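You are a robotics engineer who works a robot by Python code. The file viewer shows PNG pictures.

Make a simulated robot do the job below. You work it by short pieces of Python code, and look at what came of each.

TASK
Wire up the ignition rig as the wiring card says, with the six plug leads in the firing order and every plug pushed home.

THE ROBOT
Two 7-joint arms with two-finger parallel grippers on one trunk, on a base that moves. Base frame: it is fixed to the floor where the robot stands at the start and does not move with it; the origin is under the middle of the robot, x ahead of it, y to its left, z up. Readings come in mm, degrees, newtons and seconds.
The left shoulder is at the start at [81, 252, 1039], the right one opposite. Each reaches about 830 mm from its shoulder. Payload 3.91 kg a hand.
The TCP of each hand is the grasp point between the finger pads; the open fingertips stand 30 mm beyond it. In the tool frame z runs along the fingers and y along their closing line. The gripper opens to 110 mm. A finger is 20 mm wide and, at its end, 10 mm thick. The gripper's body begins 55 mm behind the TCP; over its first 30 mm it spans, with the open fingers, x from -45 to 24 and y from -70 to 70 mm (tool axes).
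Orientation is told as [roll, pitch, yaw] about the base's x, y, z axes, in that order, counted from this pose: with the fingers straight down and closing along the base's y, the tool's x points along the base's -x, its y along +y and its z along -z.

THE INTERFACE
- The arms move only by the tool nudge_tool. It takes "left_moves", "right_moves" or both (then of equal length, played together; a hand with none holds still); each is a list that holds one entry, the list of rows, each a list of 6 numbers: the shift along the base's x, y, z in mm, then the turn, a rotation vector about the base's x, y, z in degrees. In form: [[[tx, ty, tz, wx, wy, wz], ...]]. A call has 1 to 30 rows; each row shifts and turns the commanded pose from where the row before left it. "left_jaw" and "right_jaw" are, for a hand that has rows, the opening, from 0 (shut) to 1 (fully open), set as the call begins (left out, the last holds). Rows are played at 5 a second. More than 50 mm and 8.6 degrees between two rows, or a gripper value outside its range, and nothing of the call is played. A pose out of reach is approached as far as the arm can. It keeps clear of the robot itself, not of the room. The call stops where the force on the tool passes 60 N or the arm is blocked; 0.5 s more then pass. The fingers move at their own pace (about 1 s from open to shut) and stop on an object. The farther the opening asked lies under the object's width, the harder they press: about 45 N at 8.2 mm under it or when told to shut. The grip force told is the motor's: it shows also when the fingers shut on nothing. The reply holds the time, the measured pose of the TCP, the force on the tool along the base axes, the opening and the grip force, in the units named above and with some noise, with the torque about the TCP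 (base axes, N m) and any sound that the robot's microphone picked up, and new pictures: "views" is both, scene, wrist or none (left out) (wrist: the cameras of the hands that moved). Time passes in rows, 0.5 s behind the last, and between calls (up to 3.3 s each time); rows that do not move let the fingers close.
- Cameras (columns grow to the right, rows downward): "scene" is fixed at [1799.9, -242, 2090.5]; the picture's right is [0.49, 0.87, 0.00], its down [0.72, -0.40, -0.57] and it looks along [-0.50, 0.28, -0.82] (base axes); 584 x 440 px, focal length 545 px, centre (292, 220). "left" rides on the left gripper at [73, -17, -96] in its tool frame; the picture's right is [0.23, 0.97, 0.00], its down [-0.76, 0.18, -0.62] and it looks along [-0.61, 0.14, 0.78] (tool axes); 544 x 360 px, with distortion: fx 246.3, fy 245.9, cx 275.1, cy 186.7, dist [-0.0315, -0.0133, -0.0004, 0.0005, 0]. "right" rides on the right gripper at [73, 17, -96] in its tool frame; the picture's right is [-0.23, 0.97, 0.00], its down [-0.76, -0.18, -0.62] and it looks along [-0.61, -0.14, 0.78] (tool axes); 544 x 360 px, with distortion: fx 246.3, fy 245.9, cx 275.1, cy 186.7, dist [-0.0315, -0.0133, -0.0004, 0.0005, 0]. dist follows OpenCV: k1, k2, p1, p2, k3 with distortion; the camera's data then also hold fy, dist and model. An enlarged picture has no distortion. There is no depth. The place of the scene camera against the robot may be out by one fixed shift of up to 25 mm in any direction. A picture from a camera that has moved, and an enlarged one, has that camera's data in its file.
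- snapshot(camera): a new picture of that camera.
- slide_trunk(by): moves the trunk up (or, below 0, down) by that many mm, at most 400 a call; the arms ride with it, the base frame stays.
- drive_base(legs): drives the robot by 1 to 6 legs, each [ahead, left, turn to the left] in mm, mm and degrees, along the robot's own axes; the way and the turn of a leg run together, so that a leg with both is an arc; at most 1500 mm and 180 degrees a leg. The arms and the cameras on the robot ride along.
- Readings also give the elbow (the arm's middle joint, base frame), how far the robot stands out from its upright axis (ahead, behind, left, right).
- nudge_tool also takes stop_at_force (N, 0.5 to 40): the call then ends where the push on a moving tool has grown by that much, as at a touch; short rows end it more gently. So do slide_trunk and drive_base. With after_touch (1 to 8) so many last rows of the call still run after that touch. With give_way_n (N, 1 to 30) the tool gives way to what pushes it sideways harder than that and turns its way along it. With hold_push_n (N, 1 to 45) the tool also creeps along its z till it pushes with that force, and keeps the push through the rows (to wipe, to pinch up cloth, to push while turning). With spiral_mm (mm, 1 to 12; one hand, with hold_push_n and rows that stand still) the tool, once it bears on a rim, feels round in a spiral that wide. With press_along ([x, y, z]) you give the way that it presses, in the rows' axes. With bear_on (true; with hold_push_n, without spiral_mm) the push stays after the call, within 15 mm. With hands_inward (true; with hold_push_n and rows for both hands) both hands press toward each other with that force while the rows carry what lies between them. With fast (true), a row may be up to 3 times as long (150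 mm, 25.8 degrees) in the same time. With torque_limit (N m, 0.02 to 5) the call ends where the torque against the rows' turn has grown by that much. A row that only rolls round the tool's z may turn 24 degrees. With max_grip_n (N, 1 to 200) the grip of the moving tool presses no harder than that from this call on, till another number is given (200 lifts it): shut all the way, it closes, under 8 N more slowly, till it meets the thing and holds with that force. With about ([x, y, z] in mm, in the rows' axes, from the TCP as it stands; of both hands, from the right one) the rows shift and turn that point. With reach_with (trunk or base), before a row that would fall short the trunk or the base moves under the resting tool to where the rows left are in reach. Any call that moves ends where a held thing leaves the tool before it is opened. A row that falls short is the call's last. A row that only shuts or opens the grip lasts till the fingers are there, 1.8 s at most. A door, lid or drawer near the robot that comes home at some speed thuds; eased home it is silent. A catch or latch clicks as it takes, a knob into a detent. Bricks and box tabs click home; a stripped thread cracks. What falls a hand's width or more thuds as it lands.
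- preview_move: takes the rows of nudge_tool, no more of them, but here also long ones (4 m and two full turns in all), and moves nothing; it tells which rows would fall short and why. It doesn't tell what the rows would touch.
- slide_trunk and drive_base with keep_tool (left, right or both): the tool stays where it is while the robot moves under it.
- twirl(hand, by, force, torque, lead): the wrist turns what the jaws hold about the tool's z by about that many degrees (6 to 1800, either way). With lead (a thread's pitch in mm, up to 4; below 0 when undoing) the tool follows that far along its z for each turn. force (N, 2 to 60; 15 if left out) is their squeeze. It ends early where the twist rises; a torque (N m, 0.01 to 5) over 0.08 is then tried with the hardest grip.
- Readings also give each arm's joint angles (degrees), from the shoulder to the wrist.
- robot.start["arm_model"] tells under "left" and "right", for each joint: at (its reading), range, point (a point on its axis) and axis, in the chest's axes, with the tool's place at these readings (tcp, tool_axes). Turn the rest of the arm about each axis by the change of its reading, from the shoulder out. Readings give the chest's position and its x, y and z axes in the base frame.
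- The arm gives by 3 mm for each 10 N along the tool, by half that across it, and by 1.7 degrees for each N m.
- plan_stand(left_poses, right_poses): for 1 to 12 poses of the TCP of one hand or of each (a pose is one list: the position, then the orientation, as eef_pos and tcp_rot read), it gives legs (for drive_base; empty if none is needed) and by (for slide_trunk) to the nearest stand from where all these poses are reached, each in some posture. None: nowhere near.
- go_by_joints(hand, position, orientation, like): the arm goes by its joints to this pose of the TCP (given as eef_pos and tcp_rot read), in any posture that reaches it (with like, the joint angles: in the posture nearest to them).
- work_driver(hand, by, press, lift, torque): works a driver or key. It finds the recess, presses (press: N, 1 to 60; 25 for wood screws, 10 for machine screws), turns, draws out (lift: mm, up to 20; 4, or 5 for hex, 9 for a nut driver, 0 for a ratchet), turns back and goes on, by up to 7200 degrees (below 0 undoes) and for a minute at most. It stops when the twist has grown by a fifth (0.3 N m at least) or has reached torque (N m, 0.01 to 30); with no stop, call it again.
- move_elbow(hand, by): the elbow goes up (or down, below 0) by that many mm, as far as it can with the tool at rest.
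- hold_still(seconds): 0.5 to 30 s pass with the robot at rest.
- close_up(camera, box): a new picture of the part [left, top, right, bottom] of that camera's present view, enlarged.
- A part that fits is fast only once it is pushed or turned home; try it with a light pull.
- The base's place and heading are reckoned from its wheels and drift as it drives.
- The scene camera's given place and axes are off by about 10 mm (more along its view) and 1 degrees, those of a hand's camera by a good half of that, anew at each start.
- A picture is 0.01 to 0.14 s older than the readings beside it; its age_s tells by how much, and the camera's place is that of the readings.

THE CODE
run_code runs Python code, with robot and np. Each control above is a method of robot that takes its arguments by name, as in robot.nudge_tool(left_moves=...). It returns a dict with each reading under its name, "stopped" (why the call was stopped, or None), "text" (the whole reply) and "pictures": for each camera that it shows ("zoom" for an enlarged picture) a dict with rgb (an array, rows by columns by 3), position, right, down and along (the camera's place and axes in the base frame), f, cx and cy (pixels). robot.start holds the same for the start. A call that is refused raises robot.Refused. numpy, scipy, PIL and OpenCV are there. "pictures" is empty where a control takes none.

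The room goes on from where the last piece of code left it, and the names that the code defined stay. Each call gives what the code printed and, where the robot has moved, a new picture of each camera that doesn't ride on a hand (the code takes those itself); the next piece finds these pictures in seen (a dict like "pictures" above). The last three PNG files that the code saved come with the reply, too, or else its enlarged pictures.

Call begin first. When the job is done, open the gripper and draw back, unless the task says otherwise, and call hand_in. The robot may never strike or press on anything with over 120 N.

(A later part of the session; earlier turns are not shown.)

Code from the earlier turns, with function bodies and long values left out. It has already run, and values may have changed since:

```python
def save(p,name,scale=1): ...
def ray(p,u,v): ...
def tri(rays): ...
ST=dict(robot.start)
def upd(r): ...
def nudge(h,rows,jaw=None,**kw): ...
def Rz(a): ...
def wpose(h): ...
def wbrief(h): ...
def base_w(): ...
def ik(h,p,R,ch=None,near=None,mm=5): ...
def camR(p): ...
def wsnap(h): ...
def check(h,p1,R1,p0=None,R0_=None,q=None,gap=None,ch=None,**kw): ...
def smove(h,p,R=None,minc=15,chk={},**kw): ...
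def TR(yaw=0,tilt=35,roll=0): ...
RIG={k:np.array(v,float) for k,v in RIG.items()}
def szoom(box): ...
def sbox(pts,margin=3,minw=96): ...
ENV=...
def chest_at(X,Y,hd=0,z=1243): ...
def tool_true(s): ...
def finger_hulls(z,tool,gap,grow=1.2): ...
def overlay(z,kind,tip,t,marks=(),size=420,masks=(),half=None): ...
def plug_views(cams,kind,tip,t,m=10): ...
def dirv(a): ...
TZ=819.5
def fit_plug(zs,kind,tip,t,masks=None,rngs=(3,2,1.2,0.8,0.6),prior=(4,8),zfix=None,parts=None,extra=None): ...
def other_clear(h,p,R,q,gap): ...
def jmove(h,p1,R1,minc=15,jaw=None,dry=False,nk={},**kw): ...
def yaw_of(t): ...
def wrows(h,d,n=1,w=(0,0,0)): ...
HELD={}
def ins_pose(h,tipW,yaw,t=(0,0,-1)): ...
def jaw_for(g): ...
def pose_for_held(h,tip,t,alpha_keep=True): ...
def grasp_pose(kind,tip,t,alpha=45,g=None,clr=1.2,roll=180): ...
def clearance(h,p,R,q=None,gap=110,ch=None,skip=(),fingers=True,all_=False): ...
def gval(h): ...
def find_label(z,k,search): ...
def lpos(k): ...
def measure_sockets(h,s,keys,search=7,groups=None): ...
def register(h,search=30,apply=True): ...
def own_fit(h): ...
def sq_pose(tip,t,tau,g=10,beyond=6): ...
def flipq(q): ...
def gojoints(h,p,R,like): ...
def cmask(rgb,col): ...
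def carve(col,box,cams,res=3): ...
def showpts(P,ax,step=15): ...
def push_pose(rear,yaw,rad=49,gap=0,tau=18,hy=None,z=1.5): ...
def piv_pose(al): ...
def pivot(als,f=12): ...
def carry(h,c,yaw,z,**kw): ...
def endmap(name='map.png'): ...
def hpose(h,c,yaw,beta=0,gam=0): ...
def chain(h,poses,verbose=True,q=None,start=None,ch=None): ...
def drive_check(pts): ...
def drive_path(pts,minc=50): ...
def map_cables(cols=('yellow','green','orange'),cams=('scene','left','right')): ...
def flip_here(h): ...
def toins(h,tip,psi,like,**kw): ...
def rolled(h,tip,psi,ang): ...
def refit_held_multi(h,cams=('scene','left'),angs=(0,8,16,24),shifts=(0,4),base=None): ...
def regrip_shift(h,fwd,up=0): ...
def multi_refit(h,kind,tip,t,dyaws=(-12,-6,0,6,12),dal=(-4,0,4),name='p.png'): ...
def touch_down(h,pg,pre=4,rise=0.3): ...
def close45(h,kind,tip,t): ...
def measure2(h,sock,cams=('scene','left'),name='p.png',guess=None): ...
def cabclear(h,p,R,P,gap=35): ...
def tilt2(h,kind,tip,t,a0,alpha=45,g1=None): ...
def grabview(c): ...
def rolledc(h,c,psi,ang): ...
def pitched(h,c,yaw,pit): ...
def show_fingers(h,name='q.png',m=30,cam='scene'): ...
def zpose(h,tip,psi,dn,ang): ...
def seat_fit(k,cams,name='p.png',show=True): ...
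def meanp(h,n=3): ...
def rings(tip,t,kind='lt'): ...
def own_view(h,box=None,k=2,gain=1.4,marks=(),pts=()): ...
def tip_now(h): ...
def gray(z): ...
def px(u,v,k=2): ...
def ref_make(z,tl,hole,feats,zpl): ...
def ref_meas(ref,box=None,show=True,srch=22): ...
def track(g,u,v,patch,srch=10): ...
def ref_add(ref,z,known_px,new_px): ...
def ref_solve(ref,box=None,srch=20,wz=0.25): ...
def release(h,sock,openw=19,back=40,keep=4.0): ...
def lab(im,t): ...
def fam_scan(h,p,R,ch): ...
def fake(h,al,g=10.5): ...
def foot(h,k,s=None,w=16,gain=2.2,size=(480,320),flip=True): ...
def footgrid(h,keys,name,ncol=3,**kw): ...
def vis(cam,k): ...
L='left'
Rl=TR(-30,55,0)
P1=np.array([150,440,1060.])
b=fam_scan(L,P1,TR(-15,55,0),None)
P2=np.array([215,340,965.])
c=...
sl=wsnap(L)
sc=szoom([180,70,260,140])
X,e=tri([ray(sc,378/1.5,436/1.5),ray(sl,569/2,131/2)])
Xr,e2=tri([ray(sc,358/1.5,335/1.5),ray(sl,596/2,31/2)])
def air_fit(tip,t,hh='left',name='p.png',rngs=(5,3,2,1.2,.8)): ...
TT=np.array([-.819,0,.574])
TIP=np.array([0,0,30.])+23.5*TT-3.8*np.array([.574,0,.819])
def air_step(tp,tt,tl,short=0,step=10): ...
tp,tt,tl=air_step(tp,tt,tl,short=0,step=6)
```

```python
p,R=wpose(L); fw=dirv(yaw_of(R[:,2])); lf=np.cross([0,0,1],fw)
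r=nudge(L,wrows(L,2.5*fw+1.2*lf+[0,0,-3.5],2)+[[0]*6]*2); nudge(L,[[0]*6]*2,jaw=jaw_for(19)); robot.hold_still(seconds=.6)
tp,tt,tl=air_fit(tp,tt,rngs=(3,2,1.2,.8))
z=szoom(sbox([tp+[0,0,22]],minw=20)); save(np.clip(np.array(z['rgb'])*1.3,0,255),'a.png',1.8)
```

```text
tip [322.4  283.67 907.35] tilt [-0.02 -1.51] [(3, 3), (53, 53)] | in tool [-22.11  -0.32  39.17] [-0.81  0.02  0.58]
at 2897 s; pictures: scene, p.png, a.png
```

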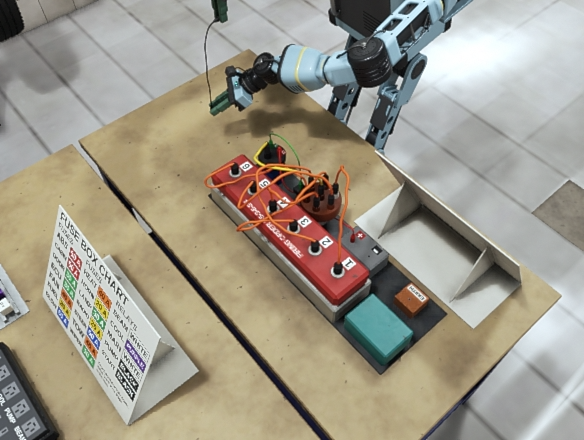

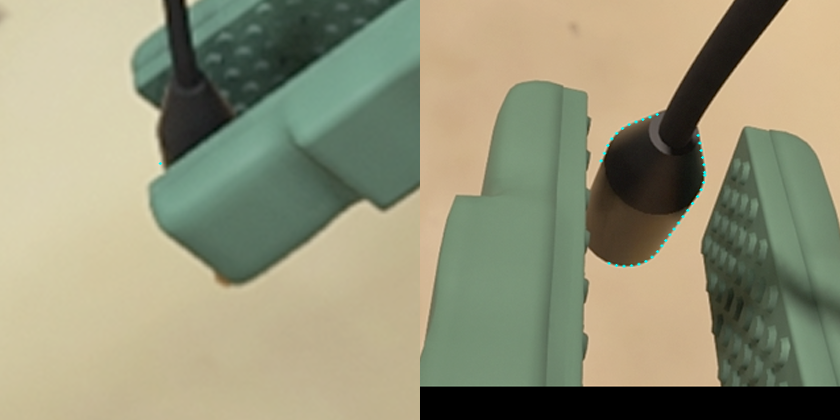

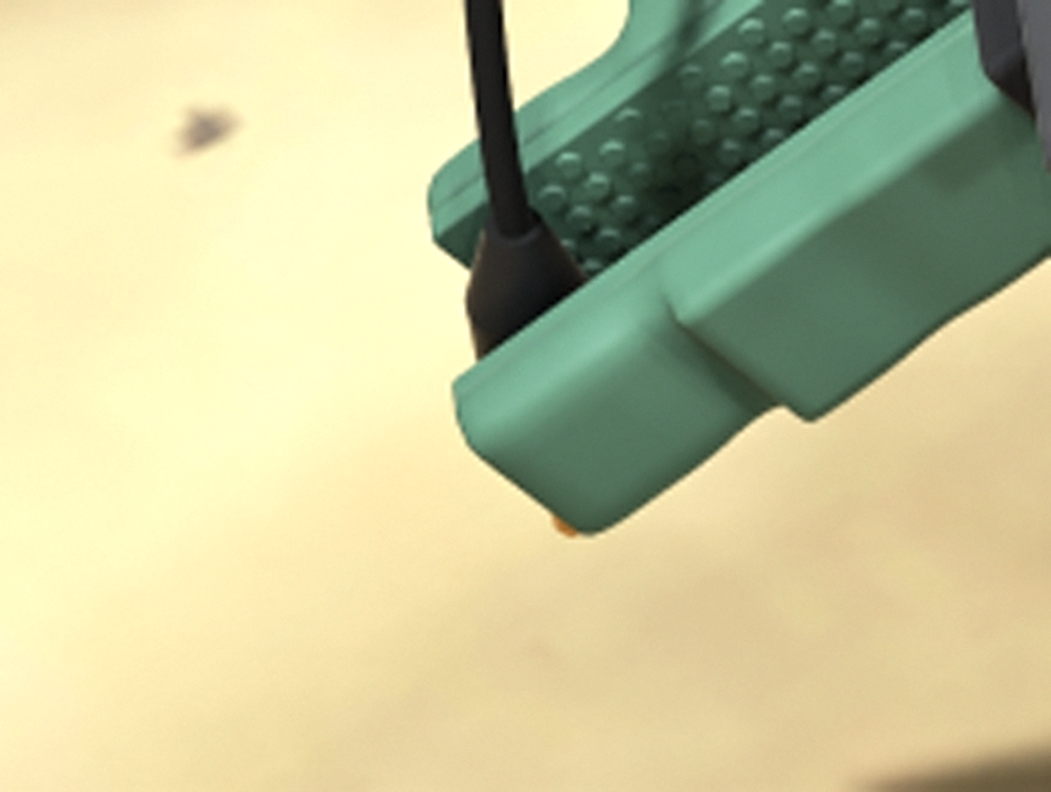

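```python
nudge(L,[[0]*6]*2,jaw=0.0,max_grip_n=200); robot.hold_still(seconds=.5); wbrief(L)
HELD[L]=dict(kind='lt',tip=np.array([-22.3,0,40.5]),t=TT.copy())
zz,tl=own_view(L,box=[245,110,345,200])
z=szoom(sbox([tp+[0,0,22]],minw=20)); save(np.clip(np.array(z['rgb'])*1.3,0,255),'a.png',1.8)
```

```text
left W [304.62 291.12 948.7 ] z [0.71, -0.41, -0.57] x [0.5, -0.28, 0.82] F [0.49 0.29 0.1 ] gap 11.4 g 45.0 q [92, 13, -108, 81, 23, -38, -100] elb [  47.  630. 1174.] stop None
at 2898 s; pictures: scene, q.png, a.png
```

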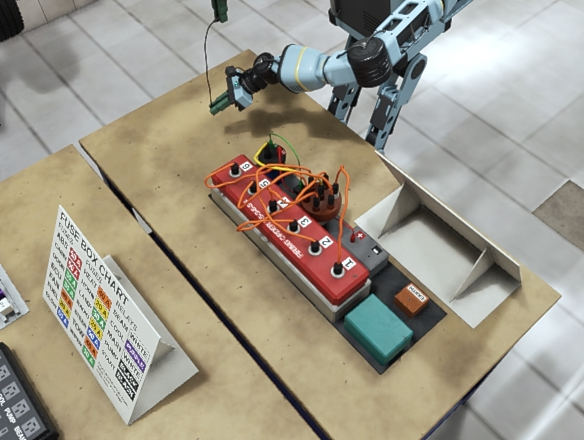

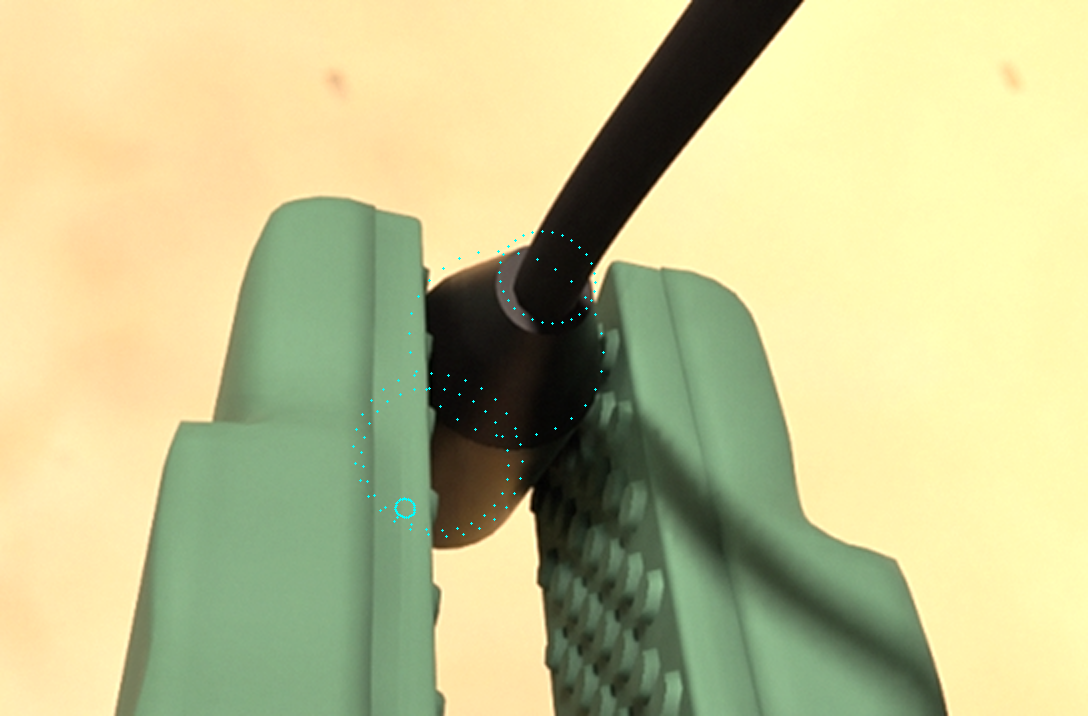

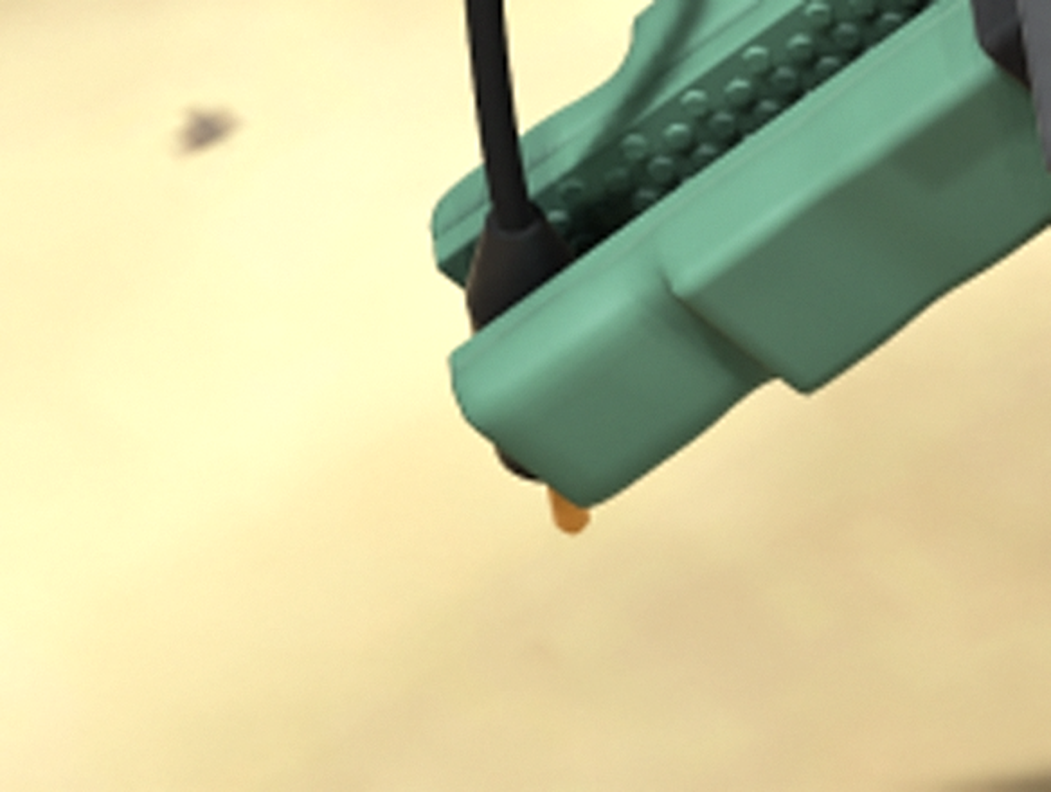

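```python
HELD[L]=dict(kind='lt',tip=np.array([-23.4,-0.2,40.7]),t=TT.copy()); print(gval(L))
for b in ((200,1570,-90),(230,1580,-100),(207,1562,-108)):
    ch=chest_at(*b); print('BASE',b)
    for psi in (-65,-75,-90):
        p1,R1=ins_pose(L,RIG['earth']-[0,0,12],psi); print('  earth',psi,clearance(L,p1,R1,gap=19,skip=('earth',)),fam_scan(L,p1,R1,ch)[1])
    for c,yw in (((330,1235),180),((340,1245),150),((330,1235),-160),((340,1235),-135)):
        t_=dirv(yw); tip=np.r_[np.array(c)+23*t_[:2],TZ+6.5]; pg,Rg=grasp_pose('lt',tip,t_,55,g=11); p0,R0_=grasp_pose('lt',tip,t_,90,g=12,roll=0)
        print('  pick',c,yw,clearance(L,pg,Rg,gap=24,skip=('table',))[:2],fam_scan(L,pg,Rg,ch)[1],'| lay',clearance('right',p0,R0_,gap=24,skip=('table',))[:2],fam_scan('right',p0,R0_,ch)[1])
```

```text
13.306399999999996
BASE (200, 1570, -90)
  earth -65 (26.2, 'card', [-24.0, 70.0, -115.0]) (61, 25, 78, [27, 2, -43, 102, -39, -88, -118])
  earth -75 (36.7, 'teal', [-24.0, -70.0, -55.0]) (77, 31, 80, [29, 10, -47, 107, -29, -84, -120])
  earth -90 (25.8, 'teal', [-24.0, -70.0, -55.0]) (79, 32, 133, [83, 29, -112, 112, 5, -80, -72])
  pick (330, 1235) 180 (25.0, 'teal') (69, 27, 102, [17, 30, -23, 117, 60, -85, -54]) | lay (34.0, 'teal') (25, 10, 29, [48, -13, -65, 79, 28, -105, -20])
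  pick (340, 1245) 150 (10.2, 'teal') (94, 38, 111, [79, 49, -101, 106, 102, -52, -76]) | lay (54.0, 'teal') (25, 10, 28, [52, -13, -70, 79, 33, -103, 15])
  pick (330, 1235) -160 (46.4, 'teal') (50, 20, 163, [84, 55, -117, 124, 43, -30, 19]) | lay (37.5, 'teal') (25, 10, 30, [48, -13, -65, 79, 28, -105, -40])
  pick (340, 1235) -135 (70.6, 'teal') (33, 13, 137, [-5, -8, 0, 131, 18, -89, -46]) | lay (35.8, 'teal') (23, 10, 23, [52, -13, -70, 77, 33, -102, -61])
BASE (230, 1580, -100)
  earth -65 (26.2, 'card', [-24.0, 70.0, -115.0]) (61, 24, 73, [24, 1, -36, 105, -44, -90, -118])
  earth -75 (36.7, 'teal', [-24.0, -70.0, -55.0]) (71, 28, 74, [21, 5, -35, 110, -38, -83, -125])
  earth -90 (25.8, 'teal', [-24.0, -70.0, -55.0]) (71, 28, 80, [14, 6, -27, 116, -27, -70, -142])
  pick (330, 1235) 180 (25.0, 'teal') (54, 22, 136, [88, 59, -120, 122, 64, -25, -11]) | lay (34.0, 'teal') (22, 9, 23, [60, -14, -79, 75, 44, -96, -18])
  pick (340, 1245) 150 (10.2, 'teal') (78, 31, 111, [80, 57, -105, 113, 99, -45, -68]) | lay (54.0, 'teal') (20, 8, 23, [63, -15, -85, 75, 49, -94, 16])
  pick (330, 1235) -160 (46.4, 'teal') (38, 15, 110, [-2, 1, 2, 129, 32, -95, -53]) | lay (37.5, 'teal') (22, 9, 23, [60, -14, -80, 75, 44, -96, -38])
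  pick (340, 1235) -135 (70.6, 'teal') (23, 9, 139, [-10, -7, 1, 135, 16, -84, -39]) | lay (35.8, 'teal') (19, 8, 19, [64, -15, -84, 73, 49, -93, -60])
BASE (207, 1562, -108)
  earth -65 (26.2, 'card', [-24.0, 70.0, -115.0]) (60, 24, 67, [13, 5, -28, 116, -46, -91, -120])
  earth -75 (36.7, 'teal', [-24.0, -70.0, -55.0]) (57, 23, 68, [16, 19, -35, 121, -34, -92, -115])
  earth -90 (25.8, 'teal', [-24.0, -70.0, -55.0]) (44, 18, 127, [86, 44, -121, 126, 3, -93, -57])
  pick (330, 1235) 180 (25.0, 'teal') (35, 14, 96, [-8, 13, 10, 130, 50, -97, -63]) | lay (34.0, 'teal') None
  pick (340, 1245) 150 (10.2, 'teal') (55, 22, 113, [83, 71, -115, 122, 96, -37, -67]) | lay (54.0, 'teal') None
  pick (330, 1235) -160 (46.4, 'teal') (20, 8, 118, [-14, 4, 12, 136, 39, -89, -53]) | lay (37.5, 'teal') None
  pick (340, 1235) -135 (70.6, 'teal') None | lay (35.8, 'teal') None
at 2898 s; pictures: none, as the robot has not moved
```

```python
for b in ((330,1600,-90),(380,1620,-90),(300,1640,-80)):
    ch=chest_at(*b); print('BASE',b)
    for psi in (-75,-85,-100):
        p1,R1=ins_pose(L,RIG['earth']-[0,0,12],psi); print('  earth',psi,clearance(L,p1,R1,gap=19,skip=('earth',))[:2],fam_scan(L,p1,R1,ch)[1])
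    for c,yw in (((330,1240),180),((330,1240),-160)):
        t_=dirv(yw); tip=np.r_[np.array(c)+23*t_[:2],TZ+6.5]; pg,Rg=grasp_pose('lt',tip,t_,55,g=11); p0,R0_=grasp_pose('lt',tip,t_,90,g=12,roll=0)
        print('  pick',c,yw,clearance(L,pg,Rg,gap=24,skip=('table',))[:2],fam_scan(L,pg,Rg,ch)[1],'| lay',clearance('right',p0,R0_,gap=24,skip=('table',))[:2],fam_scan('right',p0,R0_,ch)[1])
    print('  hold',fam_scan(L,*ins_pose(L,[520,1200,880],-90),ch)[1])
```

```text
BASE (330, 1600, -90)
  earth -75 (36.7, 'teal') (56, 23, 118, [81, 0, -106, 83, 16, -92, -68])
  earth -85 (28.5, 'teal') (72, 29, 124, [62, 6, -83, 89, -5, -86, -93])
  earth -100 (23.9, 'teal') (93, 37, 126, [69, 14, -91, 96, 1, -73, -95])
  pick (330, 1240) 180 (30.0, 'teal') (91, 37, 134, [80, 33, -104, 107, 70, -37, -13]) | lay (37.8, 'teal') (25, 10, 38, [51, 9, -65, 98, 39, -105, -20])
  pick (330, 1240) -160 (50.7, 'teal') (74, 29, 102, [18, 9, -33, 115, 30, -83, -30]) | lay (41.5, 'teal') (25, 10, 38, [51, 9, -65, 98, 39, -105, -40])
  hold (19, 8, 200, [100, 36, -139, 136, -1, -89, -53])
BASE (380, 1620, -90)
  earth -75 (36.7, 'teal') (36, 14, 115, [70, -9, -90, 68, 3, -89, -82])
  earth -85 (28.5, 'teal') (50, 20, 132, [71, -3, -92, 76, 4, -83, -85])
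  earth -100 (23.9, 'teal') (70, 28, 127, [68, 5, -88, 84, 1, -71, -98])
  pick (330, 1240) 180 (30.0, 'teal') (112, 45, 120, [54, 22, -71, 99, 61, -62, -26]) | lay (37.8, 'teal') (33, 16, 33, [57, 19, -70, 101, 48, -99, -19])
  pick (330, 1240) -160 (50.7, 'teal') (93, 37, 158, [82, 23, -109, 107, 44, -40, 33]) | lay (41.5, 'teal') (33, 16, 33, [57, 19, -70, 101, 48, -99, -39])
  hold (34, 13, 173, [2, 3, -25, 131, -23, -68, -158])
BASE (300, 1640, -80)
  earth -75 (36.7, 'teal') (40, 16, 113, [71, -7, -91, 69, 3, -80, -87])
  earth -85 (28.5, 'teal') (54, 22, 139, [72, -1, -93, 76, 4, -73, -91])
  earth -100 (23.9, 'teal') (72, 29, 135, [74, 6, -95, 82, 7, -59, -99])
  pick (330, 1240) 180 (30.0, 'teal') (116, 47, 140, [74, 24, -92, 92, 85, -48, -39]) | lay (37.8, 'teal') (23, 9, 37, [49, 11, -57, 95, 37, -106, -20])
  pick (330, 1240) -160 (50.7, 'teal') (108, 43, 157, [78, 25, -101, 101, 62, -39, 2]) | lay (41.5, 'teal') (23, 9, 37, [49, 11, -57, 96, 37, -106, -40])
  hold (50, 20, 176, [18, 22, -33, 124, -5, -68, -147])
at 2898 s; pictures: none, as the robot has not moved
```

```python
def rear(hh): p,R=wpose(hh); return p+R@(HELD[hh]['tip']-44.3*HELD[hh]['t'])
WL=[ins_pose(L,[300,370,965],-25),ins_pose(L,[275,440,1080],-18),ins_pose(L,[285,475,1200],-12)]
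ok=chain(L,WL); q=np.array(ST['left_joint angles'])
for p1,R1 in WL: s_=ik(L,p1,R1,near=q); q=s_[0]; print(round(other_clear(L,p1,R1,q,12)),round(np.linalg.norm(p1+R1@(HELD[L]['tip']-44.3*TT)-rear('right'))))
if ok:
    for p1,R1 in WL: smove(L,p1,R1,step=15,astep=4,stop_at_force=3)
z=szoom([160,0,330,130]); save(z,'a.png',2); save(wsnap(L),'l.png',2)
```

```text
[ 282.  378. 1008.] {'ok': np.True_, 'clear': (73.7, 'plugs', [-24.0, -70.0, -55.0]), 'margin': 36.8, 'jump': 4, 'q': [101.0, 27.0, -110.0, 100.0, 25.0, -45.0, -96.0]}
[ 256.  446. 1123.] {'ok': np.True_, 'clear': (86.3, 'plugs', [-24.0, -70.0, -55.0]), 'margin': 28.7, 'jump': 4, 'q': [121.0, 38.0, -114.0, 115.0, 40.0, -52.0, -95.0]}
[ 265.  479. 1243.] {'ok': np.True_, 'clear': (149.0, 'plugs', [-10.0, -20.0, 30.0]), 'margin': 28.8, 'jump': 4, 'q': [137.0, 40.0, -114.0, 111.0, 62.0, -54.0, -106.0]}
118 222
104 181
69 198
left W [ 282.03  381.54 1009.2 ] z [0.74, -0.35, -0.57] x [0.52, -0.24, 0.82] F [ 0.53 -0.34 -0.9 ] gap 11.4 g 44.5 q [99, 29, -107, 100, 25, -46, -99] elb [  30.  718. 1216.] stop None
left W [ 256.28  446.04 1123.8 ] z [0.78, -0.25, -0.57] x [0.54, -0.18, 0.82] F [-1.21  0.93 -1.  ] gap 11.3 g 45.0 q [114, 40, -105, 115, 39, -56, -101] elb [  -4.  775. 1288.] stop None
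left W [ 265.87  477.76 1238.6 ] z [0.8, -0.17, -0.58] x [0.56, -0.12, 0.82] F [-0.41  0.41 -0.3 ] gap 11.3 g 45.3 q [126, 42, -101, 111, 59, -62, -111] elb [ -28.  784. 1346.] stop None
at 2914 s; pictures: scene, a.png, l.png
```

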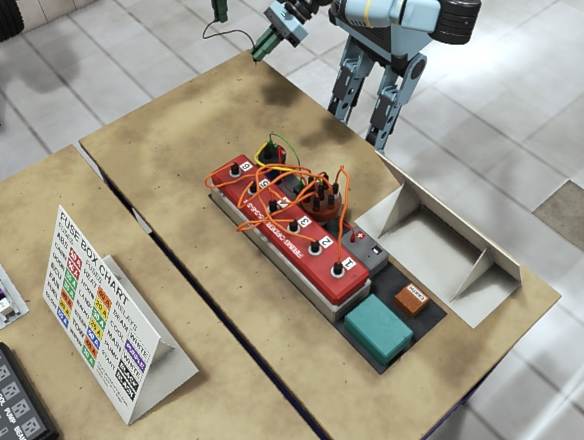

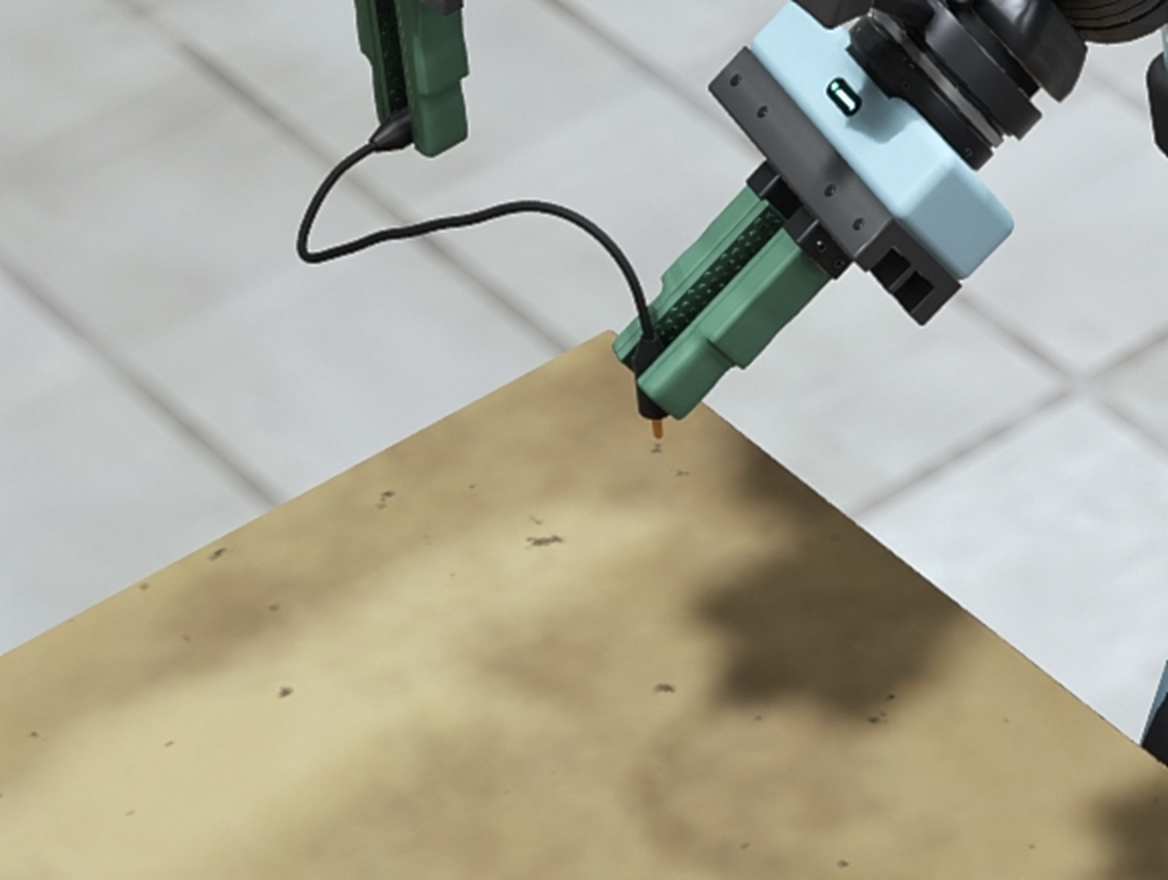

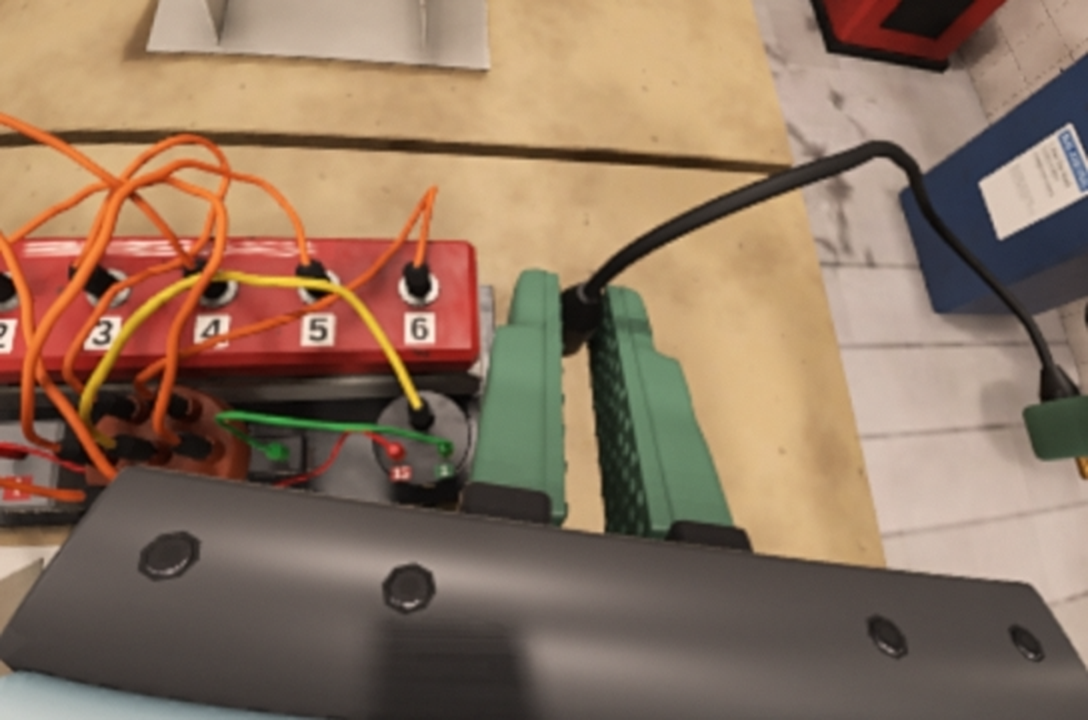

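```python
def both(dl,dr=None,step=15,wl=(0,0,0),wr=(0,0,0),**kw):
    dr=dl if dr is None else dr; n=max(1,int(np.ceil(max(np.linalg.norm(dl),np.linalg.norm(dr))/step)),int(np.ceil(max(np.linalg.norm(wl),np.linalg.norm(wr))/5)))
    a=dict(left_moves=[wrows(L,dl,n,wl)],right_moves=[wrows('right',dr,n,wr)]); t=robot.preview_move(**a)['text']
    if t.count('every row')<1 or 'short' in t: raise RuntimeError(t)
    r=upd(robot.nudge_tool(**a,**kw)); wbrief(L); wbrief('right')
    if r['stopped']: raise RuntimeError(r['stopped'])
p,R=wpose('right'); smove('right',p+[0,-10,0],Rz(92)@R,step=15,astep=5,stop_at_force=3)
both([-20,0,45],[-20,0,45])
ims=[own_fit('right'),own_fit(L)]; save(np.hstack(ims),'q.png'); save(wsnap(L),'l.png',2); print(rear(L),rear('right'))
print(drive_check([(-340,630,0),(-340,1000,0),(-360,1400,0),(-340,1680,-45),(-40,1720,-90),(340,1680,-90),(350,1610,-90)]))
```

```text
right W [ 248.43  268.84 1234.1 ] z [-0.0, 0.01, -1.0] x [0.09, -1.0, -0.01] F [-0.61  0.05  0.  ] gap 11.5 g 45.5 q [118, 9, -84, 58, 100, -105, -44] elb [  41.   54. 1340.] stop None
left W [ 246.88  477.31 1285.2 ] z [0.8, -0.17, -0.58] x [0.56, -0.12, 0.82] F [ 0.58 -0.97 -0.8 ] gap 11.3 g 45.1 q [131, 42, -98, 112, 65, -66, -113] elb [ -39.  785. 1363.] stop None
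right W [ 227.74  269.85 1280.9 ] z [-0.0, 0.01, -1.0] x [0.09, -1.0, -0.01] F [-0.46  0.22 -0.6 ] gap 11.5 g 44.2 q [125, 10, -86, 60, 106, -107, -42] elb [  33.   50. 1368.] stop None
own: axis depth from corner 16.7 y 0.17 gap 11.5 [(35, 34)]
own: axis depth from corner 11.2 y 0.42 gap 11.3 [(13, 13)]
[ 266.39  473.37 1286.92] [ 225.67  292.22 1257.6 ]
(138, 'right', 'card', [229.0, 1692.0, -90.0])
at 2919 s; pictures: scene, q.png, l.png
```

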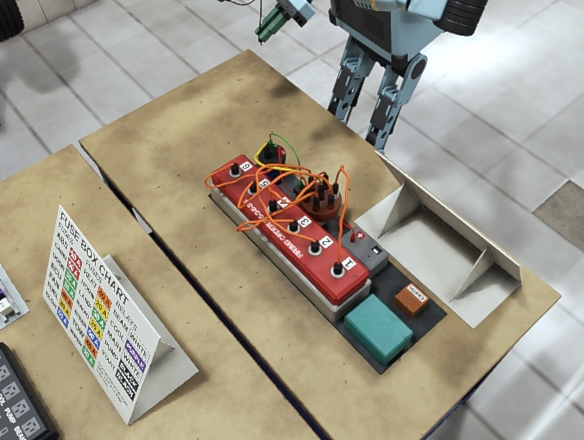

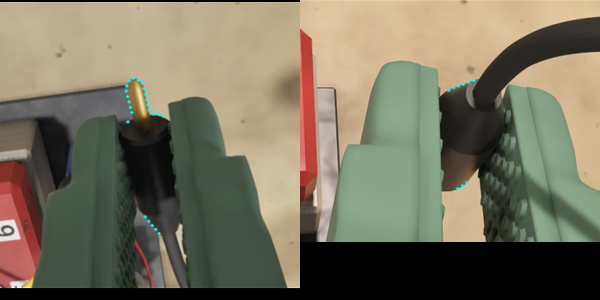

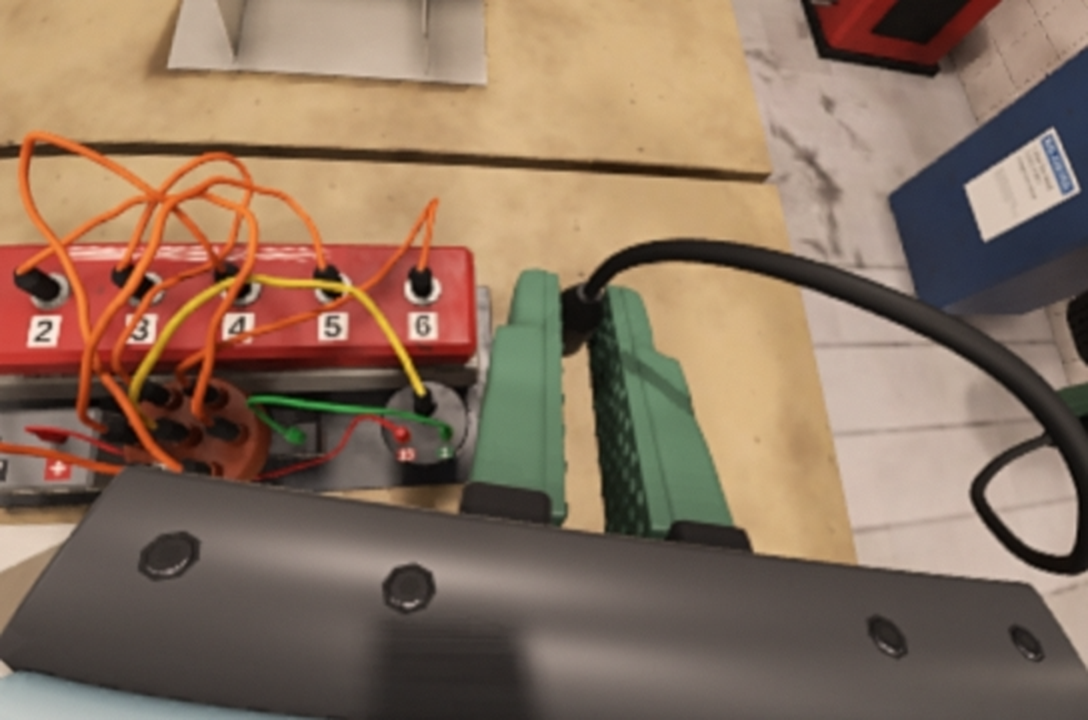

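```python
drive_path([(-340,630,0),(-340,1000,0)])
save(szoom([300,30,470,230]),'a.png',1.5); ims=[own_fit('right'),own_fit(L)]
drive_path([(-360,1400,0),(-340,1680,-45),(-40,1720,-90),(340,1690,-90)])
ims+=[own_fit('right'),own_fit(L)]; save(np.hstack(ims),'q.png'); print(register(L,search=40)); print(base_w()); save(wsnap(L),'l.png',2); wbrief(L); wbrief('right')
```

```text
drive clearance (140, 'right', 'card', [-340.0, 1000.0, 0.0])
base [-335.54  627.24   -0.02] stop None []
base [-340.59  995.76   -0.02] stop None []
own: axis depth from corner 16.87 y 0.17 gap 11.3 [(35, 35)]
own: axis depth from corner 11.21 y 0.42 gap 11.3 [(13, 13)]
drive clearance (137, 'right', 'card', [213.0, 1700.0, -90.0])
base [-357.92 1406.19   -0.32] stop None []
base [-345.27 1679.25  -44.62] stop None []
base [ -33.34 1718.23  -89.62] stop None []
base [ 336.56 1690.02  -89.82] stop None []
own: axis depth from corner 16.6 y 0.07 gap 11.0 [(35, 34)]
own: axis depth from corner 11.23 y 0.45 gap 11.3 [(14, 14)]
register: too few ['n1', 'n3']
None
[ 336.56 1690.02  -89.82]
left W [ 486.12 1147.17 1285.7 ] z [-0.17, -0.8, -0.58] x [-0.12, -0.56, 0.82] F [-0.29 -0.34  0.5 ] gap 11.3 g 44.7 q [131, 43, -98, 112, 65, -66, -113] elb [ 791. 1433. 1365.] stop None
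right W [ 276.16 1164.56 1280.7 ] z [0.01, 0.0, -1.0] x [-1.0, -0.1, -0.01] F [ 0.24 -0.68 -0.5 ] gap 11.0 g 44.8 q [125, 10, -86, 60, 106, -107, -42] elb [  60. 1360. 1371.] stop None
at 2945 s; pictures: scene, a.png, q.png, l.png
```

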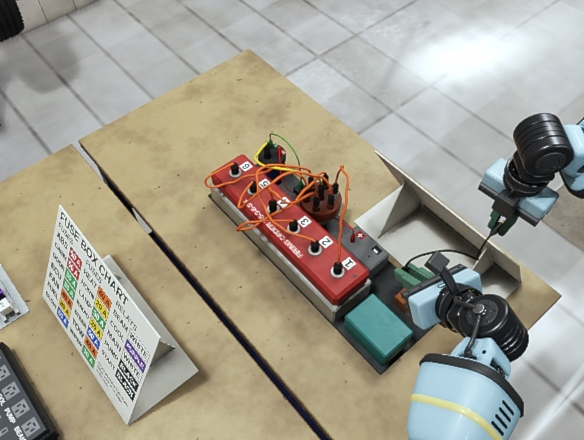

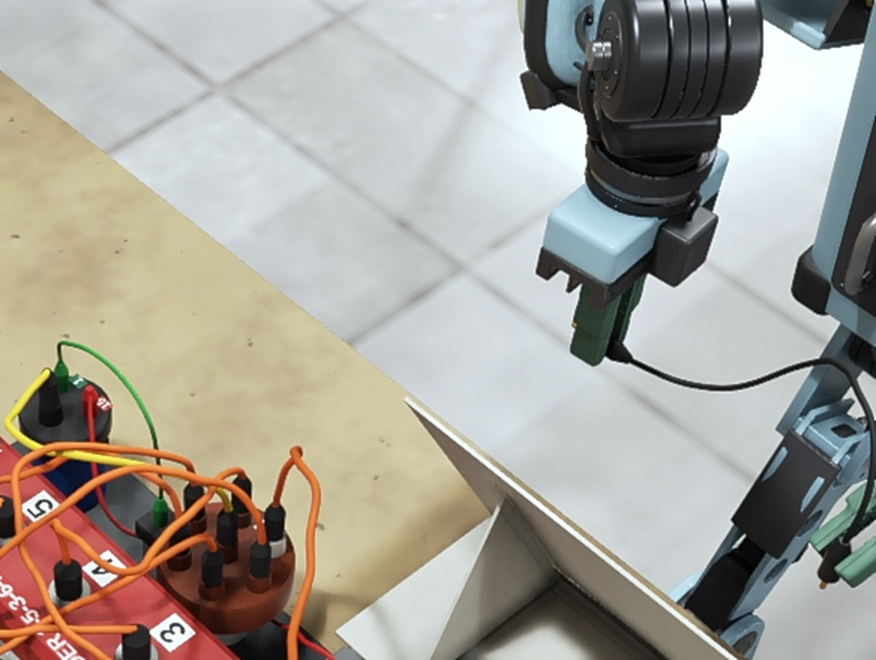

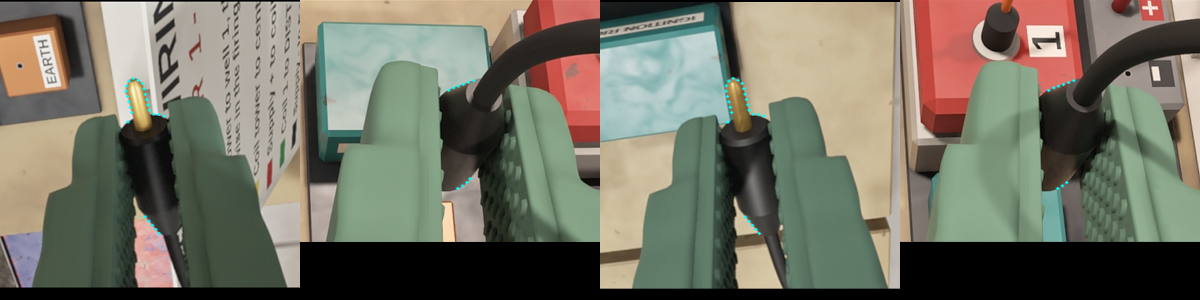

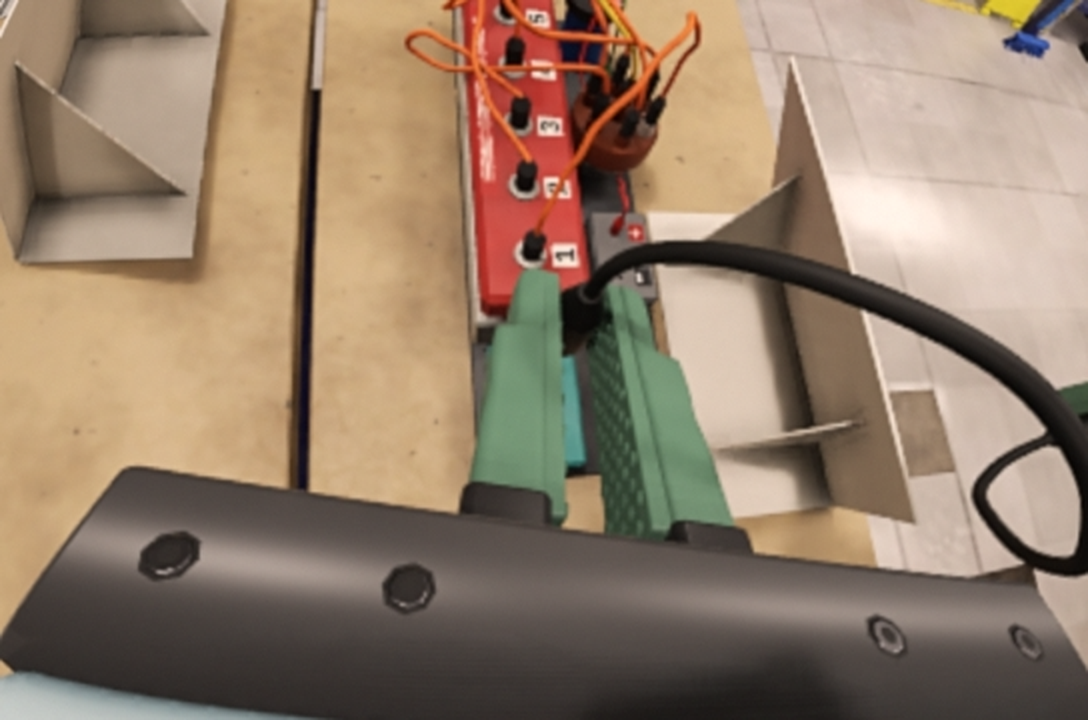

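```python
both([50,60,-90],stop_at_force=4)
print(register(L,search=30)); print(base_w()); save(wsnap(L),'l.png',2); save(wsnap('right'),'r.png',2)
```

```text
left W [ 534.11 1207.12 1196.4 ] z [-0.17, -0.8, -0.58] x [-0.12, -0.56, 0.82] F [-0.12  0.34  0.2 ] gap 11.3 g 45.0 q [124, 57, -102, 132, 52, -66, -105] elb [ 852. 1477. 1312.] stop None
right W [ 327.31 1225.57 1191.6 ] z [0.01, 0.0, -1.0] x [-1.0, -0.1, -0.01] F [-0.36 -0.22 -0.5 ] gap 11.0 g 45.4 q [118, 12, -87, 82, 105, -97, -24] elb [  48. 1349. 1333.] stop None
register: too few ['n1', 'learth']
None
[ 336.56 1690.02  -89.82]
at 2950 s; pictures: scene, l.png, r.png
```

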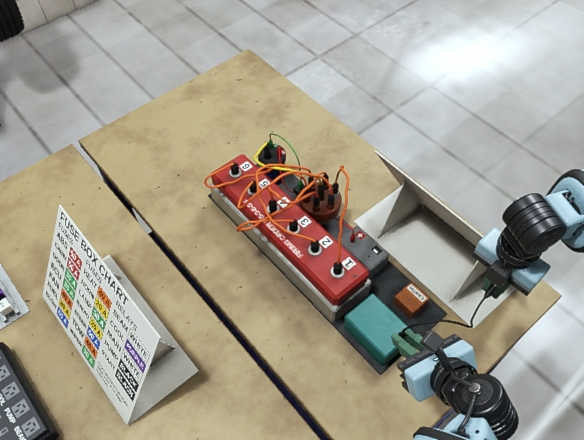

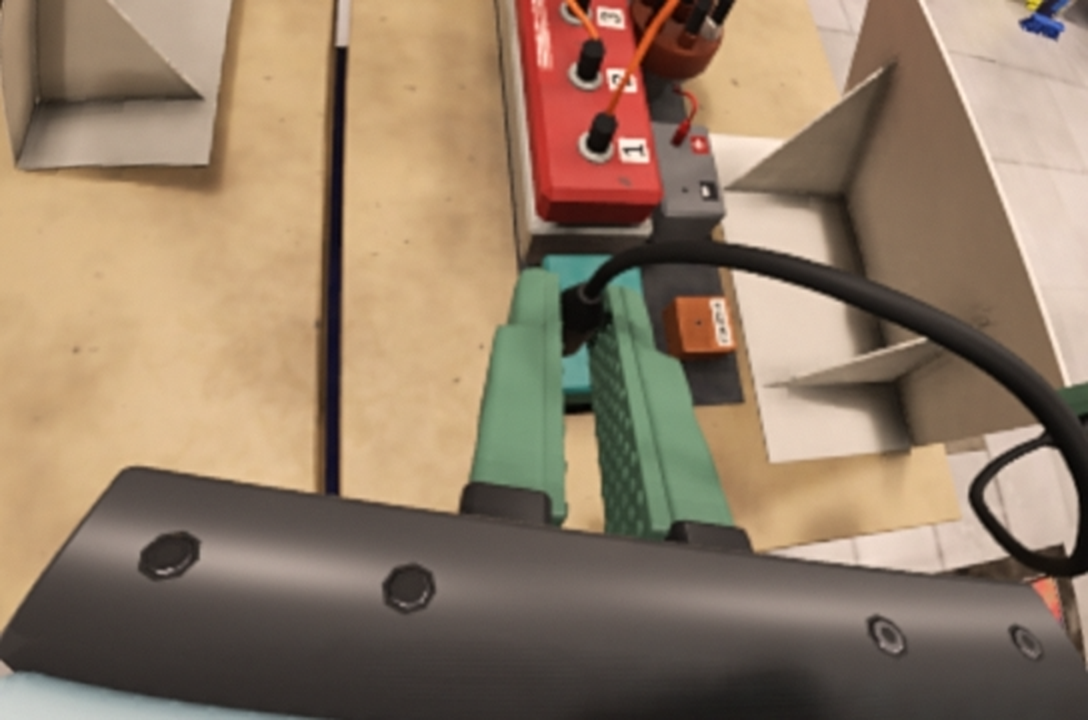

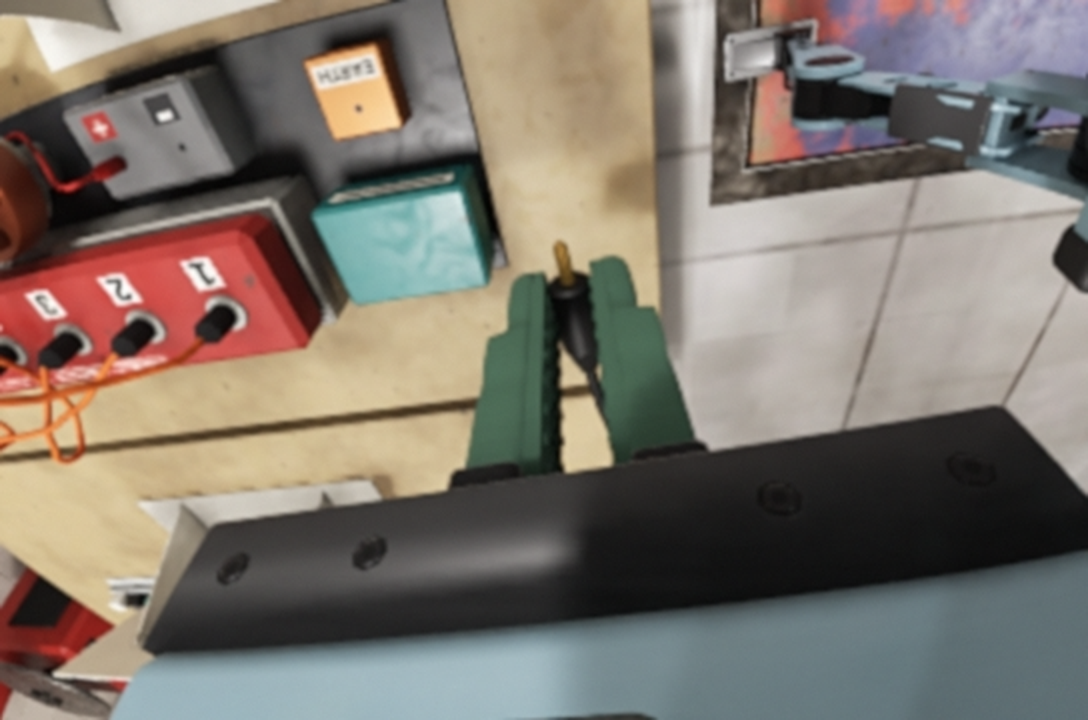

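```python
print(register('right',search=30)); print(base_w()); print(register(L,search=5,apply=False))
h='right'
def laypose(c,yaw,z): 
    t2=dirv(yaw); return pose_for_held('right',np.r_[np.array(c)+23*t2[:2],TZ+6.5+z],t2)
print(chain('right',[laypose((340,1242),-172,150),laypose((335,1242),-172,10)]))
print(chain(L,[ins_pose(L,[535,1190,990],-100),ins_pose(L,[530,1195,880],-100)]))
for psi in (-80,-90,-100):
    p1,R1=ins_pose(L,RIG['earth']-[0,0,12],psi); print('  earth',psi,fam_scan(L,p1,R1,None)[1])
```

```text
reg right 4 dx,dy,dpsi,dz [ 7.92 -1.16  1.34  0.52] res 0.1
reg right 7 dx,dy,dpsi,dz [ 0.11  0.09 -0.04  0.53] res 0.08
[ 0.11  0.09 -0.04  0.53]
[ 346.36 1691.61  -91.12]
register: too few []
None
[ 339. 1242.  999.] {'ok': np.True_, 'clear': (58.6, 'card', 'arm'), 'margin': 19.2, 'jump': 3, 'q': [98.0, 12.0, -94.0, 88.0, 86.0, -85.0, -22.0]}
[ 334. 1242.  859.] {'ok': np.True_, 'clear': (10.0, 'table', [10.0, -10.0, 30.0]), 'margin': 31.3, 'jump': 2, 'q': [84.0, 9.0, -99.0, 79.0, 74.0, -76.0, -26.0]}
True
[ 538. 1210. 1033.] {'ok': np.True_, 'clear': (141.9, 'teal', [-10.0, 20.0, 30.0]), 'margin': 10.2, 'jump': 5, 'q': [98.0, 56.0, -106.0, 131.0, 18.0, -66.0, -91.0]}
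[ 533. 1215.  923.] {'ok': np.True_, 'clear': (69.0, 'teal', [10.0, 20.0, 30.0]), 'margin': 14.0, 'jump': 4, 'q': [80.0, 51.0, -105.0, 122.0, -0.0, -62.0, -85.0]}
True
  earth -80 (50, 20, 126, [71, -3, -85, 62, 3, -75, -90])
  earth -90 (64, 26, 139, [75, 3, -93, 69, 9, -67, -90])
  earth -100 (77, 31, 135, [72, 8, -88, 74, 7, -59, -100])
at 2950 s; pictures: 6858_zoom.png, 6859_zoom.png, 6860_zoom.png
```

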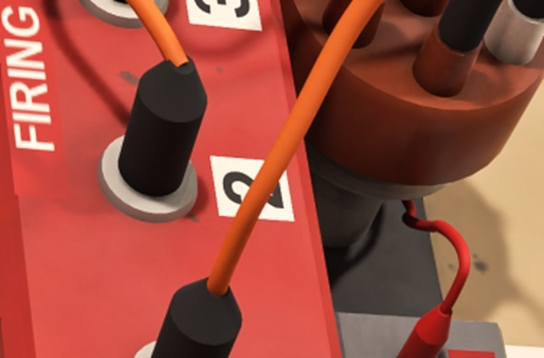

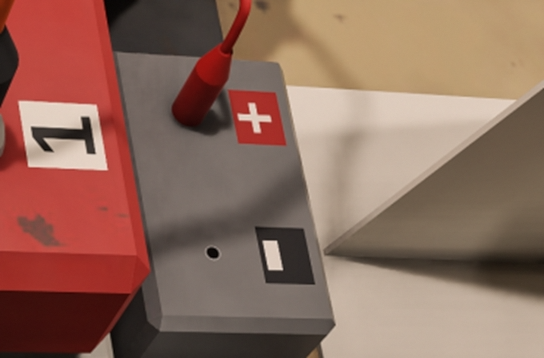

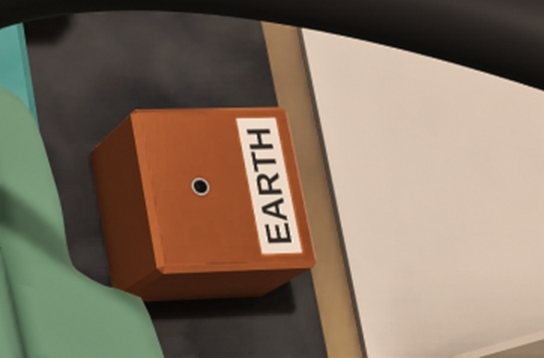

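```python
print([ (z_,round(float(ENV['teal'](np.array([[420,1100,z_]],float))[0]))) for z_ in (880,900,920)])
for c,yw in (((300,1230),165),((290,1235),160),((290,1225),175),((280,1235),150),((300,1240),165)):
    t_=dirv(yw); tip=np.r_[np.array(c)+23*t_[:2],TZ+6.5]; pg,Rg=grasp_pose('lt',tip,t_,55,g=11); p0,R0_=laypose(c,yw,0)
    print(c,yw,'pick',clearance(L,pg,Rg,gap=24,skip=('table',)),fam_scan(L,pg,Rg,None)[1],fam_scan(L,pg,Rg,chest_at(270,1620,-90))[1],'| lay',clearance('right',p0,R0_,gap=24,skip=('table',)),check('right',p0,R0_,skip=('table',)))
ks_,pts,obs=measure_sockets(L,wsnap(L),['n1','n2','plus','learth','sm','earth'],20); s=wsnap(L); print(ks_)
for k_,P_,o in zip(ks_,pts,obs):
    c_=(P_-s['position'])@camR(s); print(k_,((c_[:2]/c_[2]-o)*c_[2]).round(1))
```

```text
[(880, -5), (900, 15), (920, 35)]
(300, 1230) 165 pick (13.2, 'teal', [24.0, 70.0, -70.0]) (101, 40, 114, [76, 17, -91, 73, 99, -53, -59]) (112, 48, 112, [77, 33, -95, 96, 93, -48, -52]) | lay (66.1, 'teal', [-24.0, -70.0, -55.0]) {'ok': np.True_, 'clear': (8.8, 'card', 'arm'), 'margin': 19.5, 'jump': 3, 'q': array([  85.,   13., -101.,   80.,   75.,  -73.,   -6.])}
(290, 1235) 160 pick (28.2, 'teal', [24.0, 58.0, -70.0]) (94, 38, 111, [76, 15, -90, 69, 101, -56, -65]) (110, 44, 111, [82, 30, -103, 94, 101, -45, -58]) | lay (58.6, 'card', [24.0, -70.0, -55.0]) {'ok': np.True_, 'clear': (8.7, 'card', 'arm'), 'margin': 19.5, 'jump': 3, 'q': array([  85.,   15., -101.,   82.,   75.,  -72.,   -1.])}
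(290, 1225) 175 pick (13.6, 'teal', [24.0, 70.0, -70.0]) (103, 41, 121, [76, 18, -91, 77, 91, -48, -44]) (111, 44, 119, [76, 34, -95, 100, 84, -44, -35]) | lay (62.8, 'teal', [-24.0, -70.0, -55.0]) {'ok': np.True_, 'clear': (4.1, 'card', 'arm'), 'margin': 19.5, 'jump': 2, 'q': array([  85.,   15., -101.,   79.,   76.,  -72.,  -18.])}
(280, 1235) 150 pick (21.8, 'teal', [73.0, -17.0, -96.0]) (80, 32, 103, [76, 9, -89, 60, 104, -64, -78]) (103, 46, 103, [82, 26, -101, 88, 106, -52, -70]) | lay (51.3, 'card', [24.0, -70.0, -55.0]) {'ok': np.True_, 'clear': (7.5, 'card', 'arm'), 'margin': 19.6, 'jump': 3, 'q': array([  86.,   17., -102.,   83.,   75.,  -72.,    9.])}
(300, 1240) 165 pick (18.0, 'teal', [24.0, 70.0, -70.0]) (103, 41, 118, [76, 18, -91, 76, 98, -52, -57]) (114, 46, 115, [69, 34, -87, 98, 87, -53, -50]) | lay (69.3, 'teal', [-24.0, -70.0, -55.0]) {'ok': np.True_, 'clear': (12.9, 'card', 'arm'), 'margin': 19.5, 'jump': 3, 'q': array([  85.,   14., -101.,   82.,   74.,  -73.,   -4.])}
['n1', 'sm', 'earth', 'learth']
n1 [ 5.8 -1.8]
sm [ 6.  -1.9]
earth [ 5.8 -2.1]
learth [ 5.8 -2.1]
at 2950 s; pictures: 6863_zoom.png, 6864_zoom.png, 6865_zoom.png
```

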